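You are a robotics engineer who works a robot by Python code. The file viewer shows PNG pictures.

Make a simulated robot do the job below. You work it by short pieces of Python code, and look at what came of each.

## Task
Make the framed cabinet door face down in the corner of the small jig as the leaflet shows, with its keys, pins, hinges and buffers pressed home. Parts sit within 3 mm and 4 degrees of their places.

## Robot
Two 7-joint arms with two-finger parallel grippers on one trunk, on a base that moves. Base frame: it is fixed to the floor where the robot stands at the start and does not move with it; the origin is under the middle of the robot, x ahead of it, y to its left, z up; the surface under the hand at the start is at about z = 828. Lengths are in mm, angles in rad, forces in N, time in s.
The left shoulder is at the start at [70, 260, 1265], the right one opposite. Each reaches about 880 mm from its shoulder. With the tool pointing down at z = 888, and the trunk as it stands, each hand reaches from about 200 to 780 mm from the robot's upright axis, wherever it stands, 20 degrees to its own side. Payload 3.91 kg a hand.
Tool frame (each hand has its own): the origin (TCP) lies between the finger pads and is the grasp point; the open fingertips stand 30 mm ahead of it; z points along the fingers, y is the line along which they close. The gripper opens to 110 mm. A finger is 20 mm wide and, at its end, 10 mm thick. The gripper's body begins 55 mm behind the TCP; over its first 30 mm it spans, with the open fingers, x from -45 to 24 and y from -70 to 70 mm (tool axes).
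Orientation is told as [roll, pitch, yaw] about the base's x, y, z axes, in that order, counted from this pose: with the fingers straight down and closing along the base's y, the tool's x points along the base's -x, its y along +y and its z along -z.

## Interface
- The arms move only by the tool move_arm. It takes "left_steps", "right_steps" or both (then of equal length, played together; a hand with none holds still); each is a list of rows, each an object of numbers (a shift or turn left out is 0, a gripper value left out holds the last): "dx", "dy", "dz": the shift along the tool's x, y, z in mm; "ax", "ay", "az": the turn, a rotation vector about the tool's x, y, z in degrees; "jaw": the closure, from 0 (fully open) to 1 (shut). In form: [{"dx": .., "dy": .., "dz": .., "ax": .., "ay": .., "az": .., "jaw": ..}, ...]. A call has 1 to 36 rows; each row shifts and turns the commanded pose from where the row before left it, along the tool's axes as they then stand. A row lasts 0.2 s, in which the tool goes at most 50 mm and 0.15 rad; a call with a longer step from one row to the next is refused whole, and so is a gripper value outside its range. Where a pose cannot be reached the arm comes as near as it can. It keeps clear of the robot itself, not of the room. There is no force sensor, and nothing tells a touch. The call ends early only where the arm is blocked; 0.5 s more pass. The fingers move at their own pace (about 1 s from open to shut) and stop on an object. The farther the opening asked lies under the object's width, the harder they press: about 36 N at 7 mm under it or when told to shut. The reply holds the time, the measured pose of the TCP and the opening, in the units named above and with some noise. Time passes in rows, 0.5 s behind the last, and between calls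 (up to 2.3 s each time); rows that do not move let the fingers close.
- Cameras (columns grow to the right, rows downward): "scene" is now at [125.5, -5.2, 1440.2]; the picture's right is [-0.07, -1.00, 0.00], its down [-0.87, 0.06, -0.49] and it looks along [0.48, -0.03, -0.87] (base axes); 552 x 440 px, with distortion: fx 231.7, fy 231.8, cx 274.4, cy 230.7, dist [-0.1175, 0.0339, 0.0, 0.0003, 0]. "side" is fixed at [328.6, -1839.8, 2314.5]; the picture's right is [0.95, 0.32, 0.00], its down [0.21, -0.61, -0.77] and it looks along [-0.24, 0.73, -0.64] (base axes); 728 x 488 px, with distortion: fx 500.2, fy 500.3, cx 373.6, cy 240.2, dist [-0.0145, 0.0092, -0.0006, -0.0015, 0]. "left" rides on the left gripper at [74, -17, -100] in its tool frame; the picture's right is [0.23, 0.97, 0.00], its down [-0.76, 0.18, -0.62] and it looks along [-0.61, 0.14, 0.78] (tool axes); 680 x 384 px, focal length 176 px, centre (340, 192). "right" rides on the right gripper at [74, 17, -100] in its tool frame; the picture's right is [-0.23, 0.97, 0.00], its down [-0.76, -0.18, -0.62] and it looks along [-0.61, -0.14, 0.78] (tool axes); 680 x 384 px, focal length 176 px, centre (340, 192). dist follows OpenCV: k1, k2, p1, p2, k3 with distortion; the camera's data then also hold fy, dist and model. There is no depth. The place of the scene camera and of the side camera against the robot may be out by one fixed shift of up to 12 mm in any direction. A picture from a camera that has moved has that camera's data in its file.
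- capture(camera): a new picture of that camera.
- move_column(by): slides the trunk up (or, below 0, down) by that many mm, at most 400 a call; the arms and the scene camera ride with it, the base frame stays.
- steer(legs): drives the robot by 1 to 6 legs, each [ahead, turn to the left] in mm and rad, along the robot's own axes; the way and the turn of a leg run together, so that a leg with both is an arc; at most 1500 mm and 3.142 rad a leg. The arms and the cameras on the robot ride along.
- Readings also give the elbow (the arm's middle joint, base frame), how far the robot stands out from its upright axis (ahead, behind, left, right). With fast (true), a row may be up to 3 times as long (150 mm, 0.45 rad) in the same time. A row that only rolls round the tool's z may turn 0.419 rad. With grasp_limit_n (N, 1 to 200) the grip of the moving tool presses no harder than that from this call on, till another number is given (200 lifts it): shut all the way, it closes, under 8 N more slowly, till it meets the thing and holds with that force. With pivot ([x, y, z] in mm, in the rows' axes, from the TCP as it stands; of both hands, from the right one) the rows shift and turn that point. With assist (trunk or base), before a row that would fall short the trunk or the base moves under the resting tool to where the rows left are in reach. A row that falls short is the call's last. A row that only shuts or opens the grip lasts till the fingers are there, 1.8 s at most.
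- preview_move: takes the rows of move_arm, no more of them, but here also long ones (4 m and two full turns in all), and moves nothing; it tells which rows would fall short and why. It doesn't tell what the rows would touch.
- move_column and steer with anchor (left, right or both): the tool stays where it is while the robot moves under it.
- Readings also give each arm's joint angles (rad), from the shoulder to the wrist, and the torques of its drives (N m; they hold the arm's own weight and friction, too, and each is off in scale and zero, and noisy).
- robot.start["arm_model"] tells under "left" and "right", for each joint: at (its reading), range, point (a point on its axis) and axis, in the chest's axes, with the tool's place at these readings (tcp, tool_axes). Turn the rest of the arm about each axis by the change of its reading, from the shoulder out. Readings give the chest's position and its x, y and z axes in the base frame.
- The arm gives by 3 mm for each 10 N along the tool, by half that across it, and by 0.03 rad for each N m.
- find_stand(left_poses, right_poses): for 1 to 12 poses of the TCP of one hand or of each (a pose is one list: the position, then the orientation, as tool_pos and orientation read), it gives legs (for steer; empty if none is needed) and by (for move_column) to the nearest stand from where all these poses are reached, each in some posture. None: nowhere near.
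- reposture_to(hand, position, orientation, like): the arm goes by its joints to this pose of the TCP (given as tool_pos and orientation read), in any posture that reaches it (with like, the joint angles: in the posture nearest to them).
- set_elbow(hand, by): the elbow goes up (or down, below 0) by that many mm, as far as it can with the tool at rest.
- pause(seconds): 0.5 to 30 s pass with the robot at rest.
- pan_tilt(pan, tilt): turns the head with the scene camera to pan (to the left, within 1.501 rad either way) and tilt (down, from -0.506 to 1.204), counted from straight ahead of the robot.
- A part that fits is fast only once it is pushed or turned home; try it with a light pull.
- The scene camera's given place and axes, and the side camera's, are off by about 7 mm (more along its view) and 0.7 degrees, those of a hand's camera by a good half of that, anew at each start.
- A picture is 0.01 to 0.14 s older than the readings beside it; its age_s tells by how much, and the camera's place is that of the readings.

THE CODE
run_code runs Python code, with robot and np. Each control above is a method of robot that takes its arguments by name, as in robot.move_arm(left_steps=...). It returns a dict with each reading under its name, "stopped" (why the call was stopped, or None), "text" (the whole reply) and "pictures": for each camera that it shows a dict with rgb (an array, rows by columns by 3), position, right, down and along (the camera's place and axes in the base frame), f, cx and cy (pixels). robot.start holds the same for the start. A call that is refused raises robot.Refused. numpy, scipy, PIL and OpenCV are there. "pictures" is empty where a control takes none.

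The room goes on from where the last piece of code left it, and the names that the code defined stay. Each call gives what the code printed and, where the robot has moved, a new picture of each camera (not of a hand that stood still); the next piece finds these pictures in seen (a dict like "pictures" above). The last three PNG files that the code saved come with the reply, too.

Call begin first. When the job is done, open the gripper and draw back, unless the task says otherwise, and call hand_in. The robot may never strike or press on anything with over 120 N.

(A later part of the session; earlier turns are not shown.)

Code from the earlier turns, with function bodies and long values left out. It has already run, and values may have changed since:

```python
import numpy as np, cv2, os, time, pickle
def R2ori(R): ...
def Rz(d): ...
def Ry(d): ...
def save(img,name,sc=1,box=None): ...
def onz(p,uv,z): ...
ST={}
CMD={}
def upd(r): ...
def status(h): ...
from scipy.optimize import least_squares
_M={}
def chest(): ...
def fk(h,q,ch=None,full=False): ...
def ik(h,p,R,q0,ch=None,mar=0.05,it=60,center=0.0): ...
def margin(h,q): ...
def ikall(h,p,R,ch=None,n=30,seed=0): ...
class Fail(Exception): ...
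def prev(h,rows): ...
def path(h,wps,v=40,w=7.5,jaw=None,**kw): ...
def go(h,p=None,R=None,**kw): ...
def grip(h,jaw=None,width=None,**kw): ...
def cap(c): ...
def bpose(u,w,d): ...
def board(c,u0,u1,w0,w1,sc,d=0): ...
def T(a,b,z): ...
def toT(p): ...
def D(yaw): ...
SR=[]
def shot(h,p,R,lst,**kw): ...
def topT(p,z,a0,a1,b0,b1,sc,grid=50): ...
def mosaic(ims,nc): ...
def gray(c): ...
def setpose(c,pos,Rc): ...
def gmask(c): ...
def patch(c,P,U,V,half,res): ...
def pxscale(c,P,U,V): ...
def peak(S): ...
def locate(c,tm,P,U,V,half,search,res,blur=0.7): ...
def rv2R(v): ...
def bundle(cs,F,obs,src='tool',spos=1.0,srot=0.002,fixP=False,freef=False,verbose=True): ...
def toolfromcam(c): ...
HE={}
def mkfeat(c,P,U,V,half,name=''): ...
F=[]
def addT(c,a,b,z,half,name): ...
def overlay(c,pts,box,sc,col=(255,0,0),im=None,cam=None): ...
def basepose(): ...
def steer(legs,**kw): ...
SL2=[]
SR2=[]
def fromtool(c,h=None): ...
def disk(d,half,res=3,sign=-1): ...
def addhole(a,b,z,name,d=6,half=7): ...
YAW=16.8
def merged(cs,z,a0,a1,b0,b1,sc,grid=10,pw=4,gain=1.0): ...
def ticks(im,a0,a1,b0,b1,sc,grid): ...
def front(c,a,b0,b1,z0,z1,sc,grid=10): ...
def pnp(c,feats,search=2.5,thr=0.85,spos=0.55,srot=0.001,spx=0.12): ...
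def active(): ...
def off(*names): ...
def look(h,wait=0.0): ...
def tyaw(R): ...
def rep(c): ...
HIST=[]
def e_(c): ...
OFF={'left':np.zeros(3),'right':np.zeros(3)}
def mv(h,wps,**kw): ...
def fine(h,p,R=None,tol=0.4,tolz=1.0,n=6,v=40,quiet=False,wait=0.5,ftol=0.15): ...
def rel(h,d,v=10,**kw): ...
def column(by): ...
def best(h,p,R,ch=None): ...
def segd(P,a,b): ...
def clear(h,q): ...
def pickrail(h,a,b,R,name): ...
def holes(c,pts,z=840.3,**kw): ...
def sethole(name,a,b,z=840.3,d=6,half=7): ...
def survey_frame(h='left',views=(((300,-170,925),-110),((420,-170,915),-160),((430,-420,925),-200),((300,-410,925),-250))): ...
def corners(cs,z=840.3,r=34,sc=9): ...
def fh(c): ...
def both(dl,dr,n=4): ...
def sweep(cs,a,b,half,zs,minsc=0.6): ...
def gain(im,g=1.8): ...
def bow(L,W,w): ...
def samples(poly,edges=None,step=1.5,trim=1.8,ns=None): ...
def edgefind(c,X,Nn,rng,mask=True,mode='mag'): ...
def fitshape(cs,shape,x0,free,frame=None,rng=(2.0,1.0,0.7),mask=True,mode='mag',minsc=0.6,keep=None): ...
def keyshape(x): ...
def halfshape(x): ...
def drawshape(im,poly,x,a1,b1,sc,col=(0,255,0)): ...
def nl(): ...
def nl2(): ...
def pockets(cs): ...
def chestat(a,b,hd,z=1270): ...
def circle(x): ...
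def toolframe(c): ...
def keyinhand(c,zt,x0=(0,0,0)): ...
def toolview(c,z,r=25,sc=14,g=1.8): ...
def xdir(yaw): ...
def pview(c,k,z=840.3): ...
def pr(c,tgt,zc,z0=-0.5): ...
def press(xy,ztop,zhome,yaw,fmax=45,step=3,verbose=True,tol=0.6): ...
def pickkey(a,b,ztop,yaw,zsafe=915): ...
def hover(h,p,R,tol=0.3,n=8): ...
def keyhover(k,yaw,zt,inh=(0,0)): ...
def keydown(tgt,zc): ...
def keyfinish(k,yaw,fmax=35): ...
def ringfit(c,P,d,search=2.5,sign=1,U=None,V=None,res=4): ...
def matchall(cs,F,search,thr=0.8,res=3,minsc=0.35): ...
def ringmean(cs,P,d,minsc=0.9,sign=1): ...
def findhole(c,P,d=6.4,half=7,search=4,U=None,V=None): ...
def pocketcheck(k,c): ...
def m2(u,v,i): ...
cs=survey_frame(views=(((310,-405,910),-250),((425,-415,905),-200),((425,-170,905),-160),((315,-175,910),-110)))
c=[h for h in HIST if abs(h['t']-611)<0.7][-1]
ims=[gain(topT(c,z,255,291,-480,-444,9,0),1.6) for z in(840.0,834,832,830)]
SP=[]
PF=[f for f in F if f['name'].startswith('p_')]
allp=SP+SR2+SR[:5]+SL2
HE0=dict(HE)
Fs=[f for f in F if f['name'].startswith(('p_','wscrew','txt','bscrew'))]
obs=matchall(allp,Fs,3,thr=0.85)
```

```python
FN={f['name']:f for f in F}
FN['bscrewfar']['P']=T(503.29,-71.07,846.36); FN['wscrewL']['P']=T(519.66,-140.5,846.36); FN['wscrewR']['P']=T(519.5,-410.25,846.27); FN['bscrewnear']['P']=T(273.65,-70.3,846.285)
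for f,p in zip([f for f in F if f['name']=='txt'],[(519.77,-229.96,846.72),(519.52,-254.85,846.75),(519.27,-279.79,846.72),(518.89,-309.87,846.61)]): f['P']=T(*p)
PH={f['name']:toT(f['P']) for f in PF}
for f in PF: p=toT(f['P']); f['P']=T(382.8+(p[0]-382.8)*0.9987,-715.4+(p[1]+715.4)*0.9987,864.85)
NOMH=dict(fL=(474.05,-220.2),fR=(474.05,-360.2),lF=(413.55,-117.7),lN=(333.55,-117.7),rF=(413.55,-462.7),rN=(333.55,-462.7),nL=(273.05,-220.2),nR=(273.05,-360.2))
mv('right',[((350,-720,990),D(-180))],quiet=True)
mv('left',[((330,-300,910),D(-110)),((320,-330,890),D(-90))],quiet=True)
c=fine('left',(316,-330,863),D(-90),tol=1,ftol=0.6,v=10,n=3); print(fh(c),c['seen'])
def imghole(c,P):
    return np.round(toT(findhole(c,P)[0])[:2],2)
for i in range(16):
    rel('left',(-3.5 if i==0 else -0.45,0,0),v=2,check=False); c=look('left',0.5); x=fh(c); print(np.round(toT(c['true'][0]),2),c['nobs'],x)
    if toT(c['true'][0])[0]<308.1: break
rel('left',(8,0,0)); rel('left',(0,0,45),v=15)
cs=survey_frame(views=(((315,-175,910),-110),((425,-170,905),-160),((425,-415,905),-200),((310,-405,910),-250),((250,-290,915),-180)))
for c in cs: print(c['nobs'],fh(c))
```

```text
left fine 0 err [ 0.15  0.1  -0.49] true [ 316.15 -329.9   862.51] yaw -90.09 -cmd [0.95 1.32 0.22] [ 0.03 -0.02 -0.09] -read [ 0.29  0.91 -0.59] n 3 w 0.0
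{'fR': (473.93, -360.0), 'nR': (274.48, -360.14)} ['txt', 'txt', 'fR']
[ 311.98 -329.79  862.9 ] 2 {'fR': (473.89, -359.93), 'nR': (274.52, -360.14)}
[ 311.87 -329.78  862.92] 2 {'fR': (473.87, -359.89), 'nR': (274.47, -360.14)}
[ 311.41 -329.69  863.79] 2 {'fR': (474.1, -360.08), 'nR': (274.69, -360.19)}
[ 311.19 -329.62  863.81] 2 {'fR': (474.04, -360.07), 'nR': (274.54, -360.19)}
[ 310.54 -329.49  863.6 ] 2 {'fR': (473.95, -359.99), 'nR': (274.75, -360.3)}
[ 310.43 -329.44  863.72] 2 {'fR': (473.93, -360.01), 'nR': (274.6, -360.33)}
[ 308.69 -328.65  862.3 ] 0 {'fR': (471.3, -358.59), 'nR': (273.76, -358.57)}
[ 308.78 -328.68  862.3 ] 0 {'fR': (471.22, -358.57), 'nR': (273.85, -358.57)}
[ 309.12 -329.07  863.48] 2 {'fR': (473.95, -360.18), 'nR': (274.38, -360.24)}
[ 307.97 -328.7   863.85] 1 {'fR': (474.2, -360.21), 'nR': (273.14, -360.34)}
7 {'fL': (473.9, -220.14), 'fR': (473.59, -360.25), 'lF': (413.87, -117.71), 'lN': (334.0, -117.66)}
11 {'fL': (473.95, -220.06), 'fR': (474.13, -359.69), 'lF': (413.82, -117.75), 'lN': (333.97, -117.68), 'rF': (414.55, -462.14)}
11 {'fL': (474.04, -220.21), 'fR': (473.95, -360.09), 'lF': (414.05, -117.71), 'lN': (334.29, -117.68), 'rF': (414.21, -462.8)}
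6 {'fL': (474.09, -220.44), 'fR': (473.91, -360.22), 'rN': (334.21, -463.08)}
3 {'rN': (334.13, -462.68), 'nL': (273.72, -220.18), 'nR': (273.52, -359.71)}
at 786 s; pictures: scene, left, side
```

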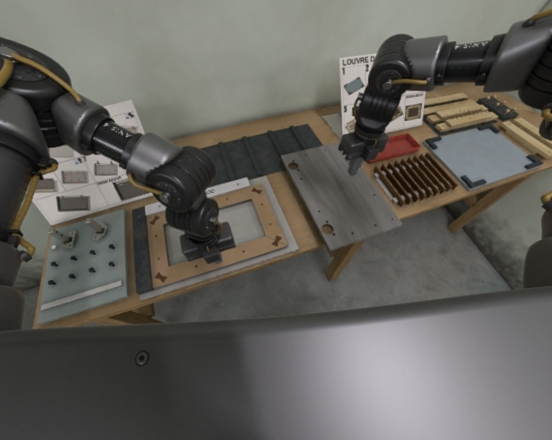

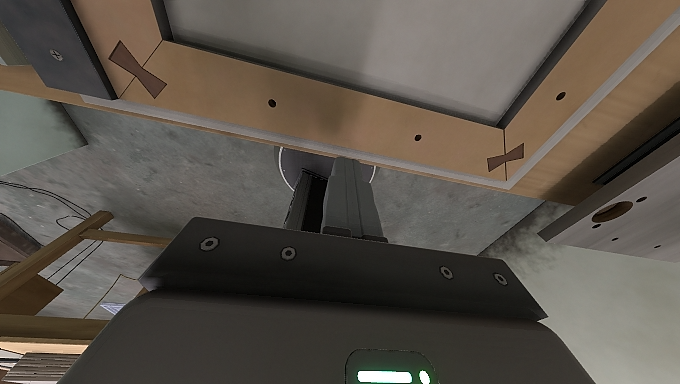

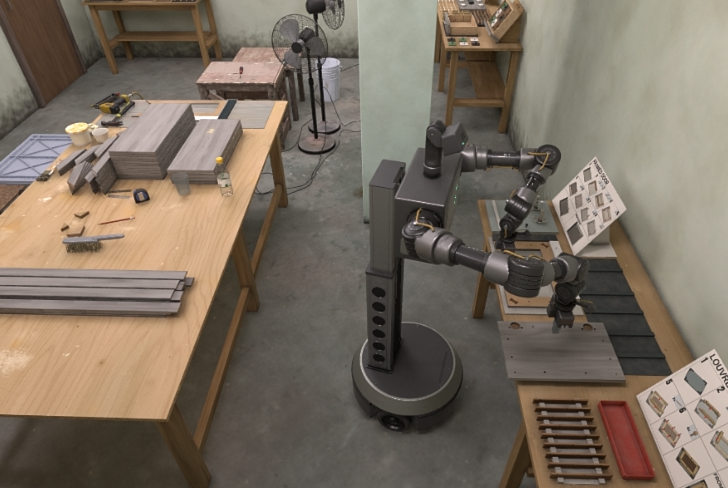

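```python
mv('left',[((320,-290,910),D(-130)),((320,-290,890),D(-90))],quiet=True)
c=fine('left',(314,-290,863.3),D(-90),tol=1,ftol=0.6,v=10,n=3); print(fh(c),c['seen'])
def relh(c):
    x=fh(c)
    return None if not('fL' in x and 'nL' in x) else round(x['fL'][0]-x['nL'][0],2)
print(relh(c))
for i in range(16):
    rel('left',(-3.5 if i==0 else -0.4,0,0),v=2,check=False); c=look('left',0.5); x=fh(c); print(np.round(toT(c['true'][0]),2),c['nobs'],x)
    if 'nL' in x and c['nobs']>=1 and x['nL'][0]<273.2: break
    if toT(c['true'][0])[0]<307.6: break
rel('left',(8,0,0)); rel('left',(0,0,45),v=15)
cs=survey_frame(views=(((315,-175,910),-110),((425,-170,905),-160),((425,-415,905),-200),((310,-405,910),-250),((275,-290,935),-180)))
for c in cs: print(c['nobs'],fh(c))
save(corners(cs),'b.png')
```

```text
left fine 1 err [-0.41 -0.32  0.93] true [ 313.59 -290.32  864.23] yaw -89.72 -cmd [1.18 1.52 1.37] [0.05 0.01 0.11] -read [-0.08  1.07  0.53] n 3 w 0.0
{'fL': (473.88, -220.25), 'nL': (273.1, -220.15)} ['txt', 'txt', 'fL']
200.78
[ 309.7  -290.24  864.74] 3 {'fL': (473.93, -220.26), 'nL': (273.28, -220.14)}
[ 308.9  -290.04  864.6 ] 3 {'fL': (473.91, -220.28), 'nL': (273.27, -220.2)}
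[ 308.07 -289.86  864.36] 3 {'fL': (473.92, -220.29), 'nL': (273.32, -220.24)}
[ 308.64 -289.89  864.96] 3 {'fL': (473.98, -220.34), 'nL': (273.78, -220.12)}
[ 307.51 -290.5   864.56] 2 {'fL': (473.98, -220.27), 'nL': (273.01, -220.25)}
7 {'fL': (473.92, -220.09), 'fR': (473.2, -359.47), 'lF': (413.96, -117.73), 'lN': (333.87, -117.62)}
11 {'fL': (473.91, -220.03), 'fR': (474.13, -359.56), 'lF': (413.85, -117.8), 'lN': (334.03, -117.7), 'rF': (414.23, -461.93)}
11 {'fL': (474.02, -220.15), 'fR': (473.99, -360.13), 'lF': (413.97, -117.74), 'lN': (334.35, -117.65), 'rF': (414.29, -462.83)}
6 {'fL': (474.08, -220.59), 'fR': (473.95, -360.1), 'rN': (334.38, -463.0)}
3 {'rN': (334.0, -462.91), 'nL': (273.18, -220.7), 'nR': (273.07, -360.26)}
at 810 s; pictures: scene, left, side, b.png
```

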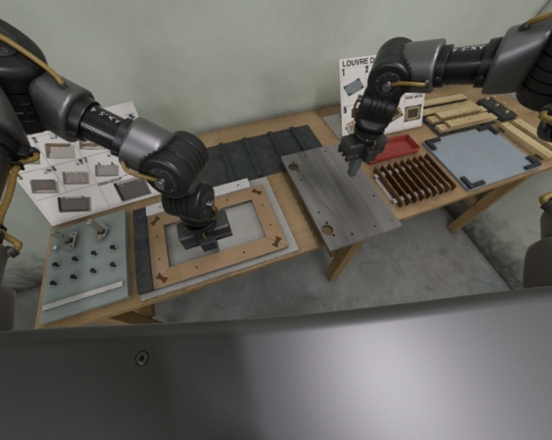

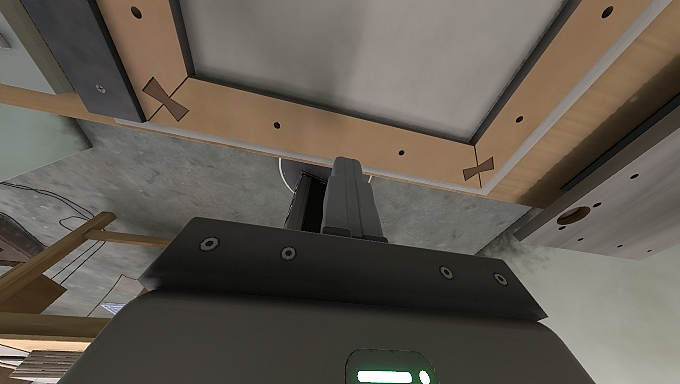

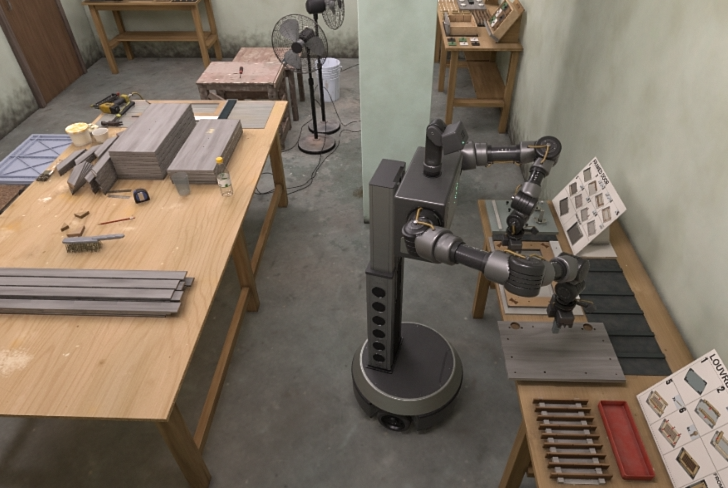

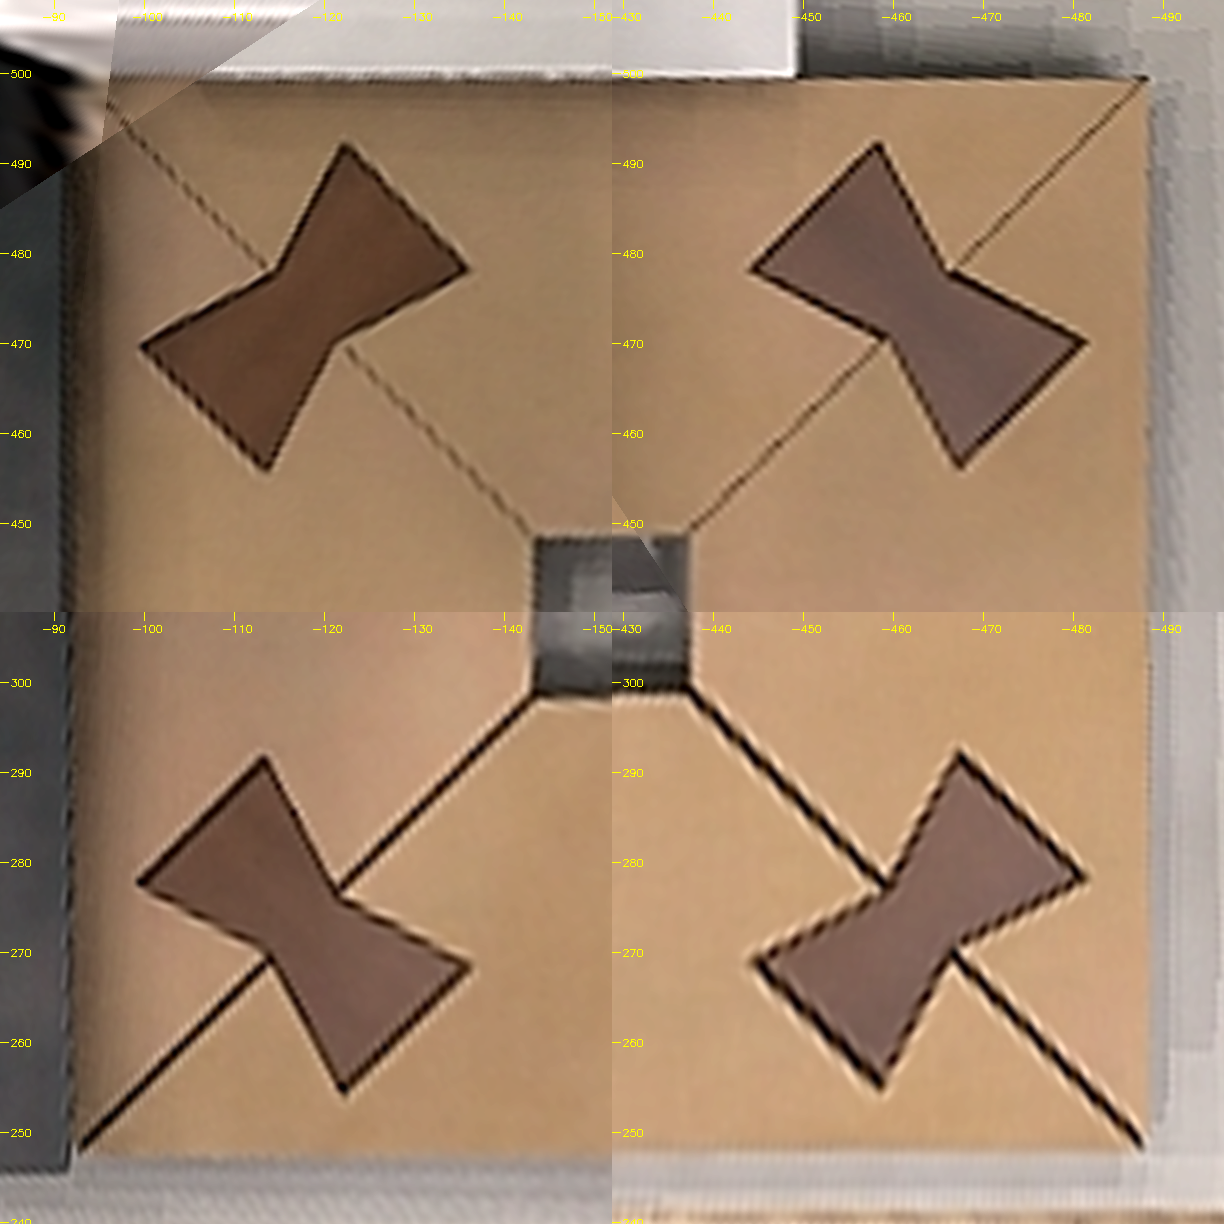

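```python
sethole('fL',474.03,-220.15); sethole('fR',474.02,-360.13); sethole('lF',413.95,-117.73); sethole('lN',333.95,-117.65); sethole('nL',273.05,-220.25)
mv('left',[((400,-462.8,905),D(-180))],jaw=1-62/110,quiet=True)
c=fine('left',(400,-462.8,864),D(-180),tol=0.5,ftol=0.3,v=10,n=5); print(fh(c),c['seen'])
grip('left',width=47,quiet=True); c=look('left',0.5); print(np.round(toT(c['true'][0]),2),fh(c),c['w'])
for i in range(10):
    x=fh(c); e=np.array(x['rF'])-[413.55,-462.7]
    if np.hypot(*e)<0.28: break
    rel('left',np.r_[-0.7*e,0],check=False); c=look('left',0.5); print(np.round(toT(c['true'][0]),2),c['nobs'],fh(c))
grip('left',width=62,quiet=True); rel('left',(0,0,40),v=12)
cs=survey_frame(views=(((425,-415,905),-200),((310,-405,910),-250),((275,-290,935),-180),((315,-175,910),-110),((425,-170,905),-160)))
for c in cs: print(c['nobs'],fh(c))
save(corners(cs),'b.png')
```

```text
left fine 1 err [-0.24  0.03  0.03] true [ 399.76 -462.77  864.03] yaw 179.96 -cmd [0.39 2.05 2.7 ] [-0.12 -0.15 -0.06] -read [-0.94  0.83 -0.37] n 2 w 61.8
{'rF': (414.06, -462.58), 'rN': (334.23, -462.37), 'nL': (273.15, -220.2)} ['p_cF', 'nL']
[ 399.86 -462.88  863.88] {'rF': (414.06, -462.9), 'rN': (334.28, -462.86), 'nL': (273.15, -220.23)} 50.5
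[ 399.35 -462.8   863.88] 2 {'rF': (413.56, -462.84), 'rN': (333.77, -462.78), 'nL': (273.06, -220.22)}
11 {'fL': (474.0, -220.24), 'fR': (474.04, -360.15), 'lF': (414.04, -117.63), 'lN': (334.44, -117.68), 'rF': (413.6, -462.98)}
6 {'fL': (474.09, -220.6), 'fR': (473.99, -360.11), 'rN': (334.0, -463.15), 'nR': (273.41, -360.16)}
4 {'rN': (333.4, -462.87), 'nL': (273.12, -220.21), 'nR': (273.01, -359.71)}
7 {'fL': (473.93, -220.25), 'lF': (413.95, -117.72), 'lN': (333.98, -117.66), 'nL': (272.51, -220.27)}
9 {'fL': (473.95, -220.21), 'fR': (473.95, -359.8), 'lF': (413.75, -117.71)}
at 832 s; pictures: scene, left, side, b.png
```

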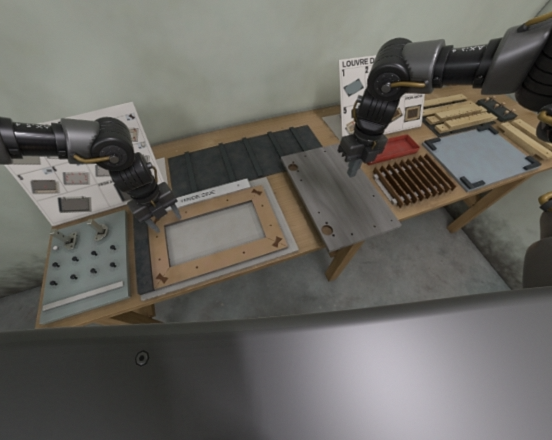

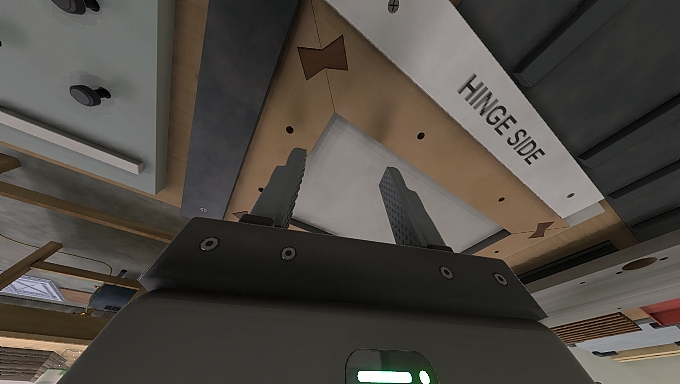

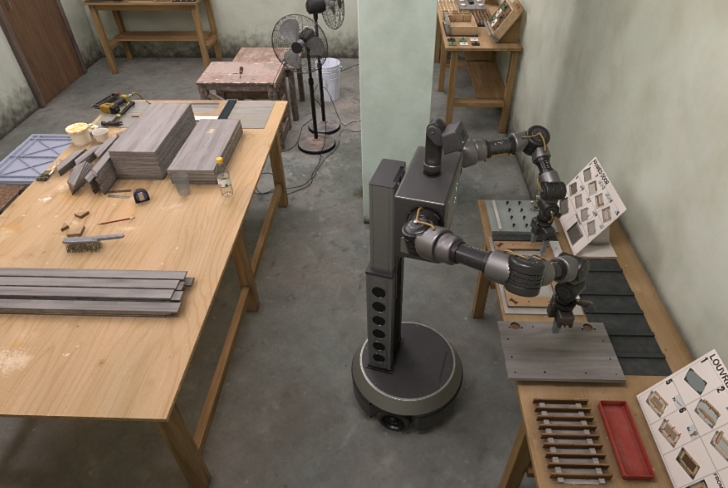

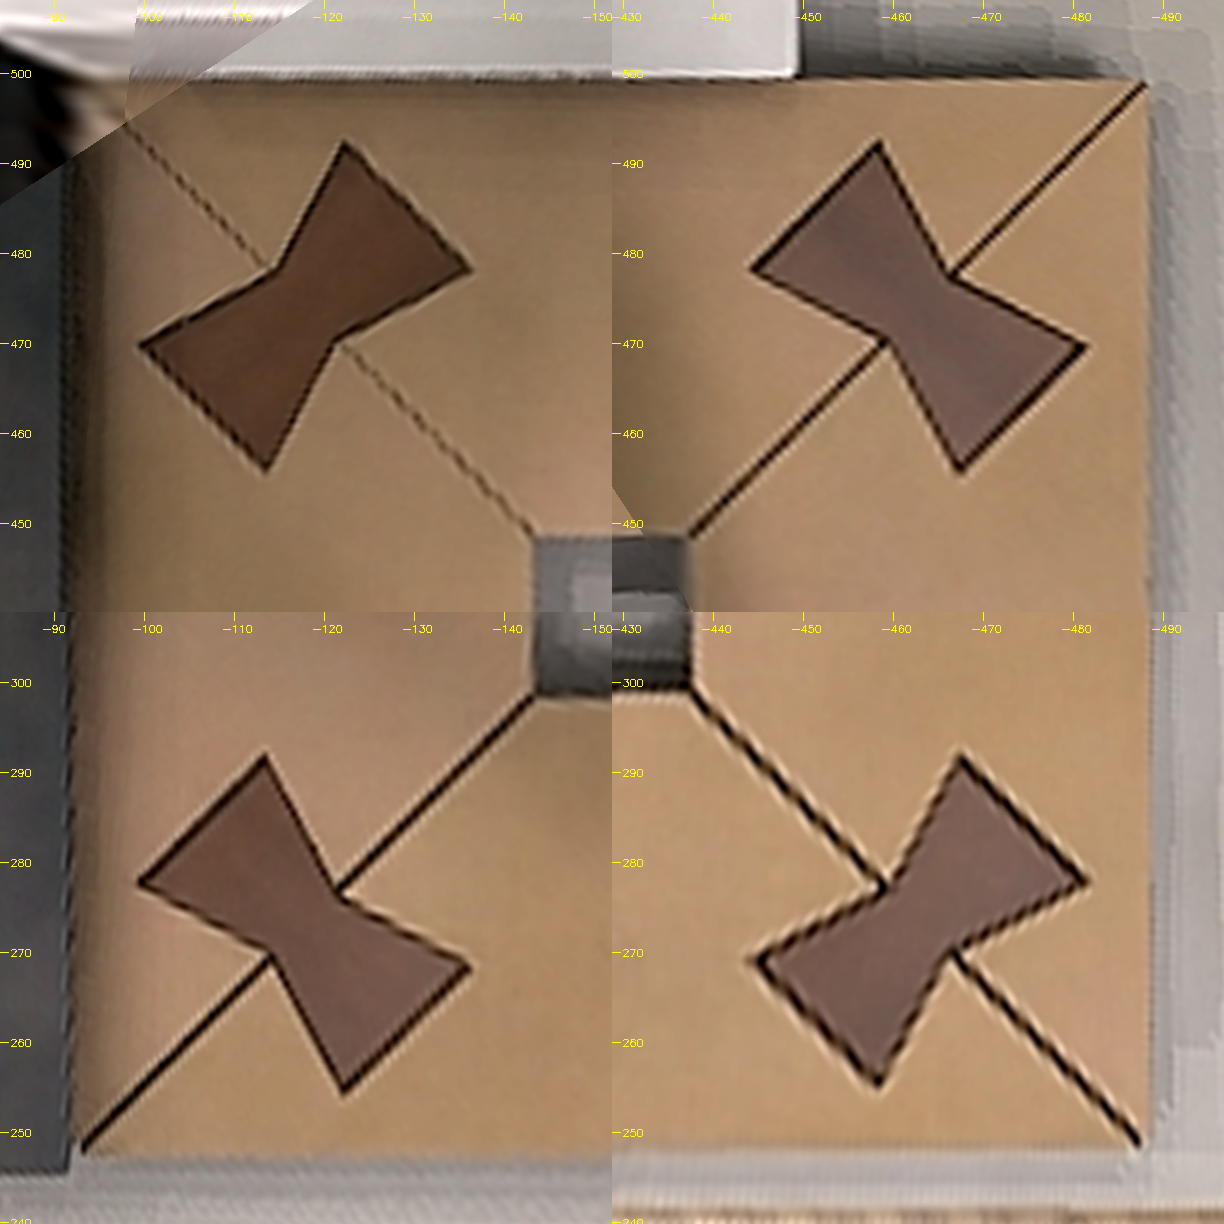

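```python
def Hr(yaw,up,pitch=0):
    "horizontal tool pointing along yaw (bench axes); up=+1: tool y is up"
    z=np.array([1.,0,0]); y=np.array([0,0,float(up)]); M=np.c_[np.cross(y,z),y,z]
    return Rz(YAW+yaw)@Ry(-pitch)@M
def lst(h,p,R,ch,n=25,k=4):
    for q in ikall(h,p,R,ch,n)[:k]: print('    ',np.round(q,2),'m %.2f'%margin(h,q),'elbow',np.round(toT(fk(h,q,ch,True)[2][3])))
for cz in(1270,1150):
    ch=chestat(0,0,0,cz); print('chest',cz)
    for p,y in[((600,200,857),0),((550,200,857),-20),((480,130,950),-45)]:
        print('  left',p,y); lst('left',T(*p),Hr(y,-1),ch)
    for p,y in[((600,-200,850),0),((530,-50,950),45)]:
        print('  right',p,y); lst('right',T(*p),Hr(y,1),ch)
save(np.vstack([topT(SP[8],820.4,180,300,-900,-480,3,20),topT(cs[2],820.4,180,300,-500,-80,3,20)]),'a.png')
```

```text
chest 1270
  left (600, 200, 857) 0
     [ 0.13  0.23 -0.66  1.51  0.63 -0.08  1.84] m 0.63 elbow [143. 328. 904.]
     [ 0.01 -0.04 -0.17  1.54  0.17  0.02  1.54] m 0.36 elbow [104. 240. 893.]
     [ 1.19  0.07 -2.52  1.35 -1.39 -1.85 -0.76] m 0.05 elbow [ 413.  268. 1107.]
  left (550, 200, 857) -20
     [ 0.07  0.49 -0.71  1.65  0.37  0.03  2.02] m 0.86 elbow [116. 420. 929.]
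     [-0.07  0.26 -0.27  1.66 -0.06  0.05  1.8 ] m 0.66 elbow [ 75. 348. 901.]
     [-0.06 -0.12  0.31  1.63 -0.66 -0.04  1.47] m 0.28 elbow [ 78. 223. 892.]
  left (480, 130, 950) -45
     [-0.07  0.41 -0.27  2.01 -0.44 -0.07  2.01] m 0.50 elbow [ 75. 403. 918.]
     [ 0.14  0.71 -0.81  2.02  0.09 -0.05  2.15] m 0.49 elbow [133. 490. 975.]
  right (600, -200, 850) 0
     [ 0.13  0.23 -0.67  1.48  0.63 -0.06  1.86] m 0.63 elbow [ 144. -327.  904.]
     [ 0.01 -0.04 -0.16  1.52  0.16  0.04  1.54] m 0.36 elbow [ 105. -239.  893.]
  right (530, -50, 950) 45
     [ 0.12  0.28 -0.46  1.86 -0.32 -0.16  1.94] m 0.65 elbow [ 140. -351.  908.]
     [ 0.33  0.51 -0.94  1.86  0.11 -0.14  2.12] m 0.65 elbow [ 198. -424.  952.]
chest 1150
  left (600, 200, 857) 0
     [ 0.09  0.14 -0.43  1.89  0.45 -0.39  1.57] m 0.54 elbow [133. 301. 778.]
     [ 1.43  0.31 -2.28  1.83 -1.22 -1.9  -1.23] m 0.11 elbow [ 431.  353. 1079.]
  left (550, 200, 857) -20
     [-0.06  0.14 -0.02  2.02 -0.33 -0.33  1.82] m 0.49 elbow [ 78. 311. 774.]
     [ 0.01  0.43 -0.39  2.03  0.08 -0.32  1.94] m 0.49 elbow [100. 407. 801.]
  left (480, 130, 950) -45
     [ 0.16  0.65 -0.46  2.31 -0.27 -0.37  2.35] m 0.20 elbow [147. 479. 849.]
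  right (600, -200, 850) 0
     [ 0.09  0.15 -0.44  1.88  0.45 -0.37  1.59] m 0.55 elbow [ 132. -303.  778.]
     [ 1.42  0.3  -2.29  1.81 -1.22 -1.9  -1.21] m 0.11 elbow [ 431. -349. 1075.]
     [ 1.53  0.22 -2.52  1.85 -0.85 -1.84 -1.37] m 0.05 elbow [ 442. -325. 1111.]
  right (530, -50, 950) 45
     [ 0.36  0.45 -0.66  2.14 -0.21 -0.47  2.25] m 0.38 elbow [ 217. -409.  833.]
at 832 s; pictures: a.png
```

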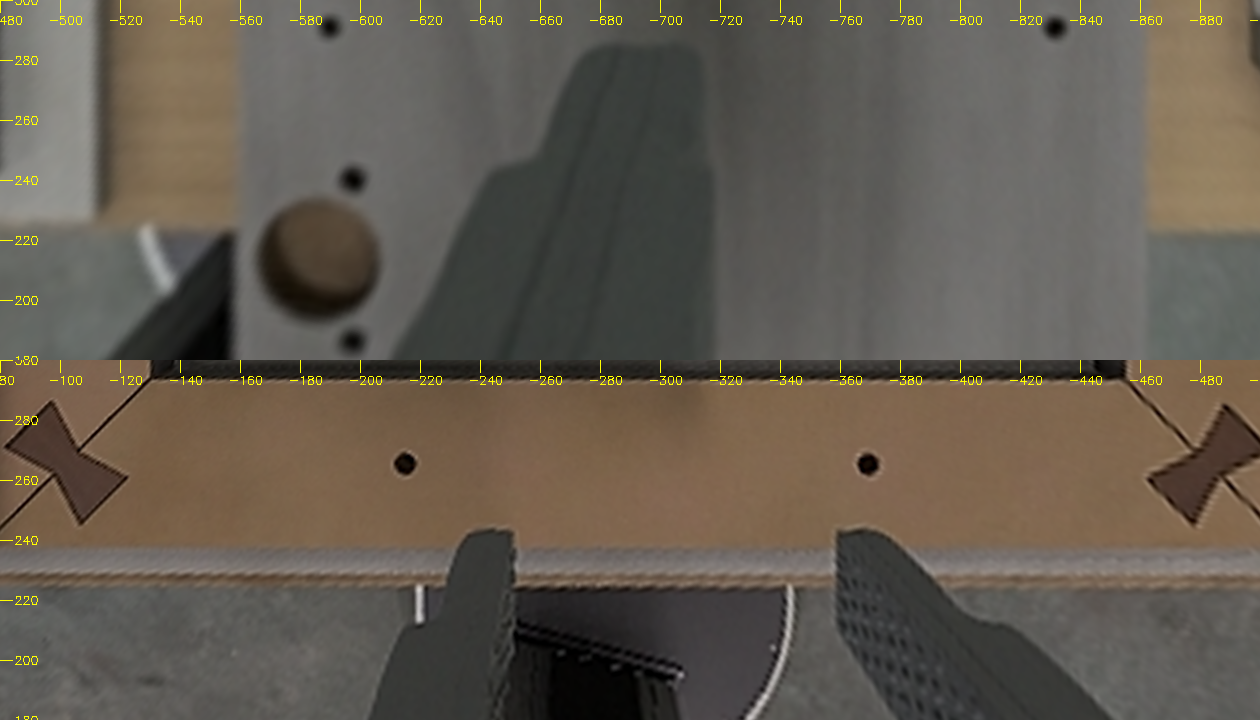

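```python
mv('left',[((380,-170,990),D(-160))],quiet=True)
steer([[-250,0],[0,np.radians(15)]])
def rb(x,y,z):
    a,b,h=basepose(); a,b,_=toT(ST['chest position']); h=hdg(); return np.array([a,b,0])+Rz(h)@[x,y,z]
def hdg(): 
    x=ST['chest axes'][0]; return np.degrees(np.arctan2(x[1],x[0]))-YAW
def repost(h,p,R,q0):
    q,e=ik(h,T(*p),R,q0,center=0.1); print('like',np.round(q,2),e)
    r=upd(robot.reposture_to(hand=h,position=T(*p).tolist(),orientation=R2ori(R).tolist(),like=q.tolist()))
    if r['stopped']: print(r['text'])
    CMD[h]=(T(*p),R); OFF[h]=np.zeros(3); print(status(h))
print(toT(CMD['left'][0]),toT(CMD['right'][0]),hdg())
repost('left',rb(500,230,1000),Hr(hdg()-10,-1),[0.1,0.4,-0.6,2.0,0.3,0,2.0])
repost('right',rb(500,-260,1000),Hr(hdg()+10,1),[0.1,0.4,-0.6,2.0,0.3,0,2.0])
```

```text
base [-379.3 -248.6   -0. ] chest [-375.579 -248.241 1267.8  ] t 836.3
[ 77.013  23.964 990.3  ] [ 189.009 -511.563  992.7  ] -0.0014212286366976912
like [-0.09  0.5  -0.52  2.24  0.45 -0.45  1.77] 0.00020541823460122
Traceback (most recent call last):
  File "code80", line 14, in <module>
    repost('left',rb(500,230,1000),Hr(hdg()-10,-1),[0.1,0.4,-0.6,2.0,0.3,0,2.0])
    ~~~~~~^^^^^^^^^^^^^^^^^^^^^^^^^^^^^^^^^^^^^^^^^^^^^^^^^^^^^^^^^^^^^^^^^^^^^^
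  File "code80", line 10, in repost
    r=upd(robot.reposture_to(hand=h,position=T(*p).tolist(),orientation=R2ori(R).tolist(),like=q.tolist()))
          ~~~~~~~~~~~~~~~~~~^^^^^^^^^^^^^^^^^^^^^^^^^^^^^^^^^^^^^^^^^^^^^^^^^^^^^^^^^^^^^^^^^^^^^^^^^^^^^^
Refused: it found no way there; nothing moved
at 836 s; pictures: scene, right, left, side
```

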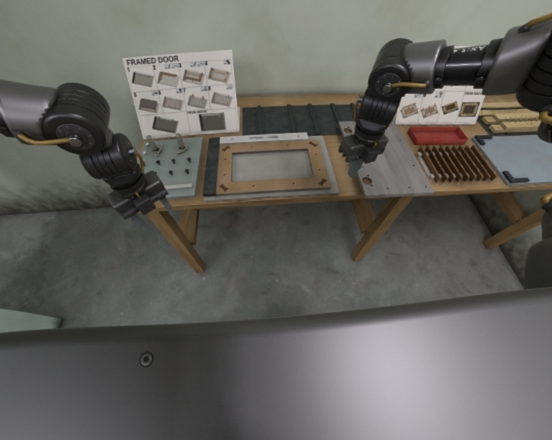

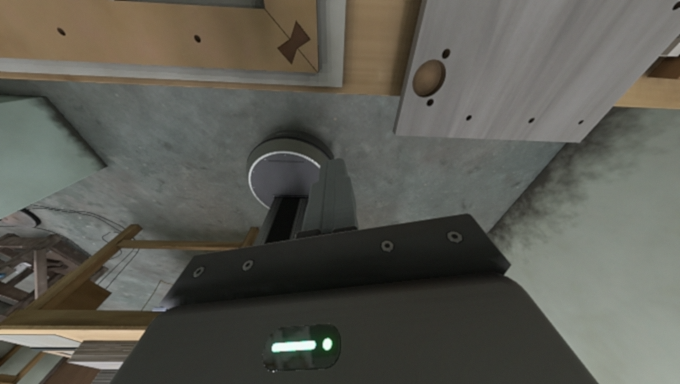

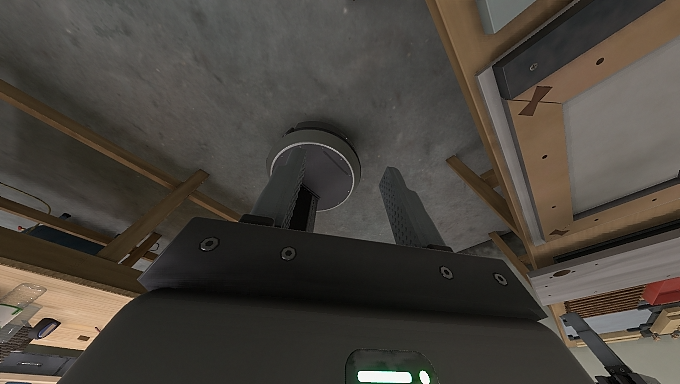

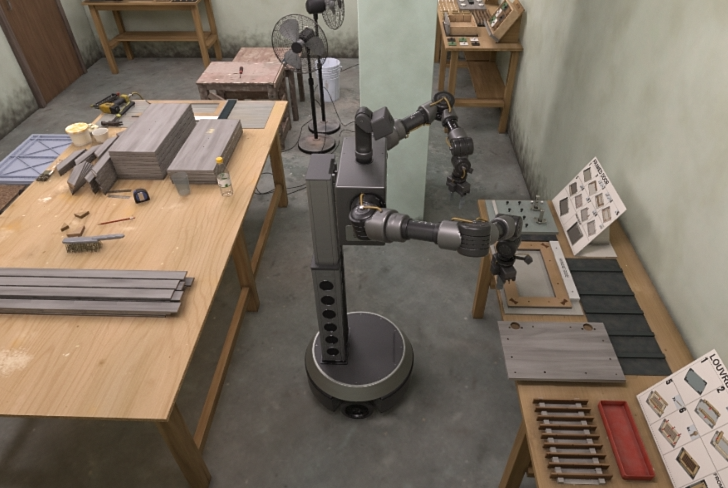

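```python
def jpath(h,q1,n=8,q0=None):
    q0=np.array(ST[h+'_joint angles']) if q0 is None else q0
    for t in np.linspace(0,1,n+1):
        q=q0+(q1-q0)*t; p,R,pts,_=fk(h,q,None,True); print(np.round(q,2),np.round(toT(p)),np.round(toT(R[:,2]),2),'elbow',np.round(toT(pts[3])))
qL,e=ik('left',T(*rb(500,230,1000)),Hr(-10,-1),[0.1,0.4,-0.6,2.0,0.3,0,2.0],center=0.1); jpath('left',qL)
qR,e=ik('right',T(*rb(500,-260,1000)),Hr(10,1),[0.1,0.4,-0.6,2.0,0.3,0,2.0],center=0.1); jpath('right',qR)
```

```text
[ 1.87  0.67 -2.08  2.1  -1.18  0.04  0.43] [ 76.  23. 990.] [ 0.  0. -1.] elbow [  -2.  226. 1345.]
[ 1.62  0.65 -1.89  2.12 -0.98 -0.02  0.59] [ 51. -91. 959.] [-0.04 -0.33 -0.94] elbow [  13.  217. 1275.]
[ 1.38  0.63 -1.69  2.14 -0.77 -0.08  0.76] [  25. -190.  965.] [-0.07 -0.64 -0.77] elbow [  12.  209. 1202.]
[ 1.13  0.61 -1.5   2.15 -0.57 -0.14  0.93] [  13. -260.  998.] [-0.03 -0.86 -0.51] elbow [  -7.  202. 1131.]
[ 0.89  0.58 -1.3   2.17 -0.36 -0.2   1.1 ] [  25. -291. 1042.] [ 0.11 -0.97 -0.22] elbow [ -43.  196. 1065.]
[ 0.64  0.56 -1.11  2.19 -0.16 -0.27  1.27] [  60. -279. 1075.] [ 0.34 -0.94  0.01] elbow [ -94.  190. 1008.]
[ 0.4   0.54 -0.91  2.2   0.04 -0.33  1.44] [ 102. -224. 1080.] [ 0.61 -0.78  0.13] elbow [-157.  186.  965.]
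[ 0.15  0.52 -0.72  2.22  0.25 -0.39  1.61] [ 131. -133. 1052.] [ 0.85 -0.51  0.12] elbow [-230.  182.  937.]
[-0.09  0.5  -0.52  2.24  0.45 -0.45  1.77] [ 124.  -18. 1000.] [ 0.98 -0.17 -0.  ] elbow [-309.  179.  927.]
[ 1.82  0.52 -2.07  1.61 -1.18  0.2  -0.76] [ 189. -512.  992.] [ 0.01  0.   -1.  ] elbow [  30. -672. 1337.]
[ 1.58  0.53 -1.87  1.68 -0.98  0.12 -0.43] [ 157. -400.  938.] [-0.02  0.32 -0.95] elbow [  36. -673. 1261.]
[ 1.33  0.53 -1.67  1.76 -0.78  0.04 -0.1 ] [ 120. -304.  926.] [-0.02  0.62 -0.79] elbow [  25. -675. 1185.]
[ 1.09  0.54 -1.47  1.84 -0.58 -0.04  0.23] [  98. -239.  948.] [ 0.04  0.84 -0.55] elbow [  -2. -678. 1115.]
[ 0.85  0.55 -1.27  1.92 -0.38 -0.11  0.56] [  98. -216.  984.] [ 0.19  0.94 -0.28] elbow [ -45. -682. 1053.]
[ 0.61  0.56 -1.08  2.   -0.18 -0.19  0.89] [ 115. -237. 1015.] [ 0.42  0.91 -0.07] elbow [-101. -687. 1002.]
[ 0.37  0.57 -0.88  2.07  0.02 -0.27  1.22] [ 137. -301. 1028.] [0.67 0.74 0.05] elbow [-167. -692.  966.]
[ 0.13  0.58 -0.68  2.15  0.22 -0.34  1.55] [ 144. -396. 1020.] [0.87 0.49 0.06] elbow [-240. -699.  946.]
[-0.11  0.59 -0.48  2.23  0.43 -0.42  1.88] [ 124. -508. 1000.] [ 0.98  0.17 -0.  ] elbow [-314. -706.  944.]
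at 836 s; pictures: none, as the robot has not moved
```

```python
from scipy.spatial.transform import Slerp
def stages(h,p1,R1,q1,n=5,q0=None):
    q0=np.array(ST[h+'_joint angles']) if q0 is None else q0; p0,Ra=fk(h,q0); rg=_M[h][5]; out=[]
    for t in np.linspace(0,1,n+1)[1:]:
        qi=q0+(q1-q0)*t; pt=p0+(p1-p0)*t
        r=least_squares(lambda q:np.r_[(fk(h,q)[0]-pt)/20,q-qi],np.clip(qi,rg[:,0]+.12,rg[:,1]-.12),bounds=(rg[:,0]+.1,rg[:,1]-.1))
        q=r.x if t<1 else q1; out.append(q); p,R,pts,_=fk(h,q,None,True); print(np.round(q,2),np.round(toT(p)),np.round(toT(R[:,2]),2),'elbow',np.round(toT(pts[3])))
    return out
def runstages(h,qs,last=None):
    for i,q in enumerate(qs):
        p,R=fk(h,q) if (i<len(qs)-1 or last is None) else last
        r=upd(robot.reposture_to(hand=h,position=p.tolist(),orientation=R2ori(R).tolist(),like=q.tolist()))
        CMD[h]=(p,R); OFF[h]=np.zeros(3)
        if r['stopped']: print(r['text']); raise Fail('stopped')
    print(status(h))
pL=(T(*rb(500,230,1000)),Hr(-10,-1)); pR=(T(*rb(500,-260,1000)),Hr(10,1))
sL=stages('left',*pL,qL); sR=stages('right',*pR,qR)
```

```text
[ 1.64  0.97 -1.79  2.14 -1.03 -0.04  0.7 ] [ 86.  15. 992.] [ 0.14 -0.35 -0.93] elbow [ -67.  307. 1277.]
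[ 1.17  1.19 -1.42  2.19 -0.66 -0.15  0.97] [ 96.   6. 994.] [ 0.39 -0.61 -0.69] elbow [-150.  352. 1207.]
[ 0.66  1.22 -1.1   2.23 -0.24 -0.28  1.23] [106.  -2. 996.] [ 0.62 -0.65 -0.45] elbow [-198.  357. 1152.]
[ 0.08  0.93 -0.71  2.24  0.25 -0.4   1.5 ] [115. -11. 998.] [ 0.88 -0.46 -0.13] elbow [-262.  304. 1029.]
[-0.09  0.5  -0.52  2.24  0.45 -0.45  1.77] [ 124.  -18. 1000.] [ 0.98 -0.17 -0.  ] elbow [-309.  179.  927.]
[ 1.61  0.85 -1.75  1.77 -1.01  0.12 -0.24] [ 177. -511.  994.] [ 0.14  0.39 -0.91] elbow [ -33. -772. 1273.]
[ 1.16  1.1  -1.36  1.94 -0.64  0.01  0.29] [ 164. -510.  995.] [ 0.4   0.65 -0.65] elbow [-122. -833. 1195.]
[ 0.65  1.16 -1.03  2.07 -0.23 -0.15  0.82] [ 151. -509.  997.] [ 0.64  0.66 -0.39] elbow [-188. -845. 1139.]
[ 0.09  0.93 -0.65  2.16  0.23 -0.32  1.35] [ 138. -509.  998.] [ 0.89  0.45 -0.09] elbow [-260. -801. 1031.]
[-0.11  0.59 -0.48  2.23  0.43 -0.42  1.88] [ 124. -508. 1000.] [ 0.98  0.17 -0.  ] elbow [-314. -706.  944.]
at 836 s; pictures: none, as the robot has not moved
```

```python
runstages('left',sL,pL)
runstages('right',sR,pR)
```

```text
left t=844.4 pos [ 124.3   18.6 1000.6] ori [-90.    0.1  96.9] w 62.5 err [-0.1  0.1  0.6] rot [-0.1  0.   0.1] q [0.187, 0.726, -1.054, 2.217, 0.927, -0.452, 1.817]
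right t=852.2 pos [ 267.1 -450.1  999.6] ori [ 90.1   0.2 -63. ] w 0.1 err [ 1.1  0.5 -0.4] rot [ 0.2 -0.   0.2] q [0.192, 0.829, -1.059, 2.21, 0.906, -0.424, 1.929]
at 852 s; pictures: scene, right, left, side
```

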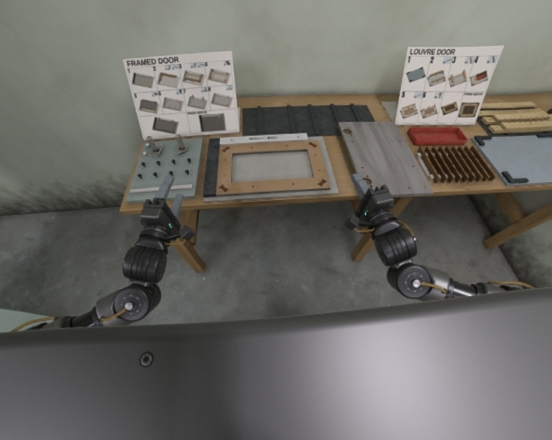

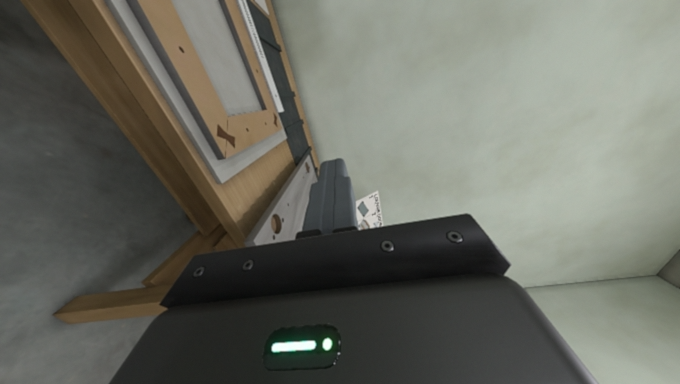

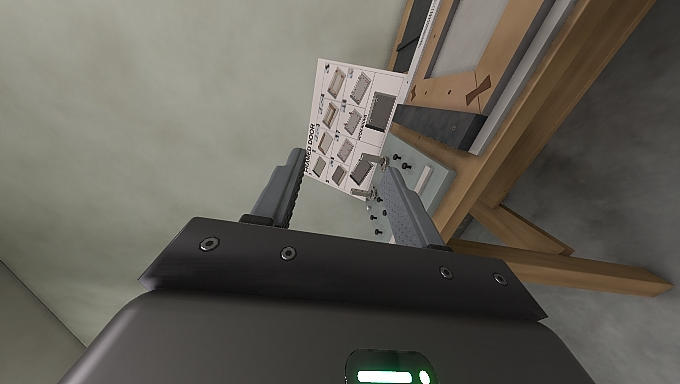

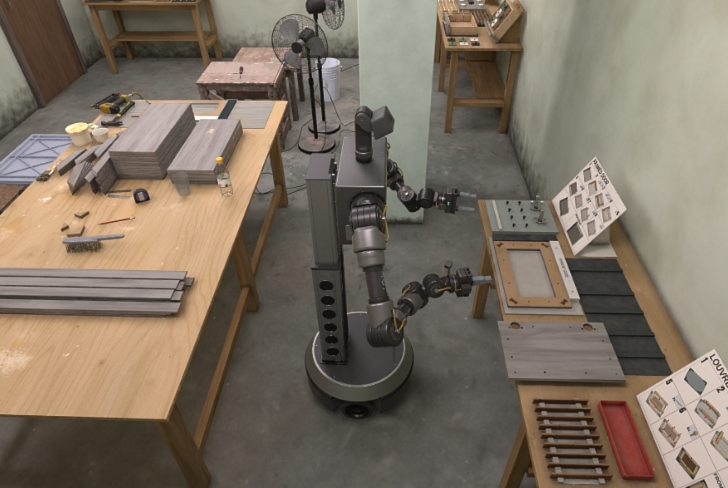

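```python
print(ST['stands out'],toT(ST['left_elbow']),toT(ST['right_elbow']))
for h in('left','right'):
    r=upd(robot.set_elbow(hand=h,by=-80)); print(r['stopped'],status(h),toT(ST[h+'_elbow']))
print(ST['stands out'])
sd=cap('side'); print('bottle',toT(onz(sd,(226,195),820)),'planks',toT(onz(sd,(194,281),850)),toT(onz(sd,(178,316),850)))
```

```text
[532.0, 284.0, 569.0, 598.0] [-237.358  240.363  979.2  ] [-240.288 -771.998 1002.1  ]
None left t=853.8 pos [ 122.7   18.5 1000. ] ori [-90.    0.1  96.9] w 62.5 err [-1.7  0.   0. ] rot [-0.1 -0.   0.1] q [-0.199, 0.213, -0.157, 2.227, 0.031, -0.428, 1.733] [-348.037   86.903  906.   ]
None right t=855.3 pos [ 265.2 -449.7  999. ] ori [ 90.1  -0.3 -63.1] w 0.1 err [-0.8  0.9 -1. ] rot [-0.2 -0.2  0.1] q [-0.173, 0.464, -0.309, 2.222, 0.239, -0.401, 1.859] [-336.074 -670.272  928.9  ]
[532.0, 284.0, 399.0, 494.0]
bottle [-1053.401   265.219   820.   ] planks [-1009.331  -399.35    850.   ] [-1012.495  -591.285   850.   ]
at 855 s; pictures: scene, side
```

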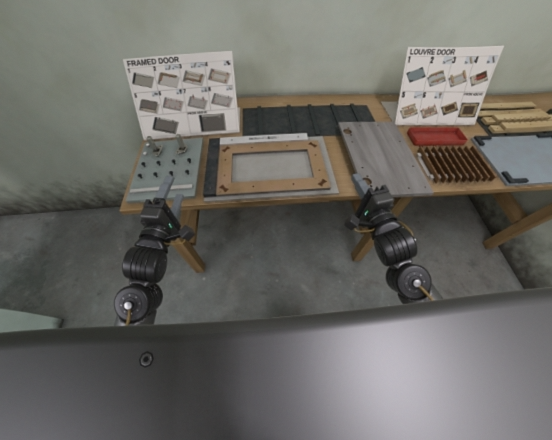

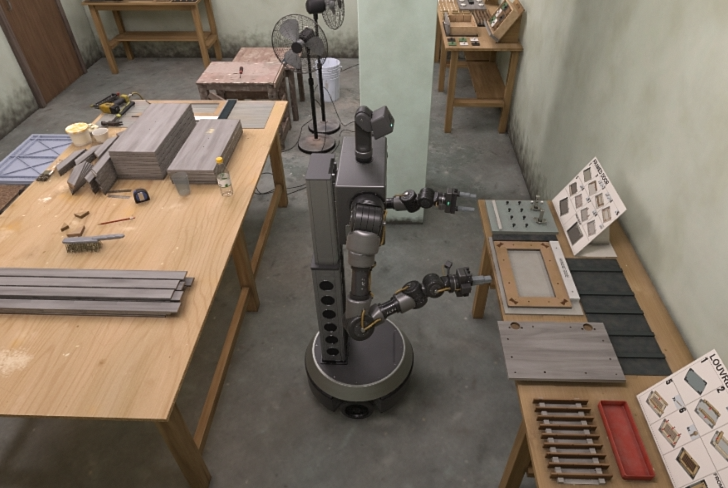

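```python
def driveto(a1,b1,h1,back=False):
    a,b,_=toT(ST['chest position']); h=hdg(); d=np.array([a1-a,b1-b]); ang=np.degrees(np.arctan2(d[1],d[0])); L=float(np.linalg.norm(d))
    if back: ang=(ang+360)%360-180; L=-L
    wrap=lambda x:(x+180)%360-180
    return steer([[0,np.radians(wrap(ang-h))],[L,0],[0,np.radians(wrap(h1-ang))]])
driveto(-365,-890,0); print(hdg(),toT(CMD['left'][0]),toT(CMD['right'][0]))
mv('left',[((120,-715.4,930),Hr(0,-1))],jaw=1-34/110)
c=look('left',0.6); print(rep(c))
```

```text
base [-358.4 -899.4    0.7] chest [-356.533 -898.917 1271.   ] t 866.4
0.6927881684019859 [ 141.675 -663.152  999.6  ] [  147.22  -1153.378  1000.2  ]
left t=867.5 pos [ 321.2 -652.   930.4] ori [-90.2  -0.1 107. ] w 34.2 err [-0.5 -1.8  0.4] rot [ 0.1 -0.2  0.2] q [-0.312, -0.068, -0.253, 2.075, 0.215, -0.18, 1.389]
true [ 118.6  -715.87  930.4 ] yaw 89.99 -cmd [-1.4  -0.47  0.4 ] [-0.06 -0.19 -0.01] -read [-0.29 -0.06  0.4 ] n 2 w 34.2
at 868 s; pictures: scene, right, left, side
```

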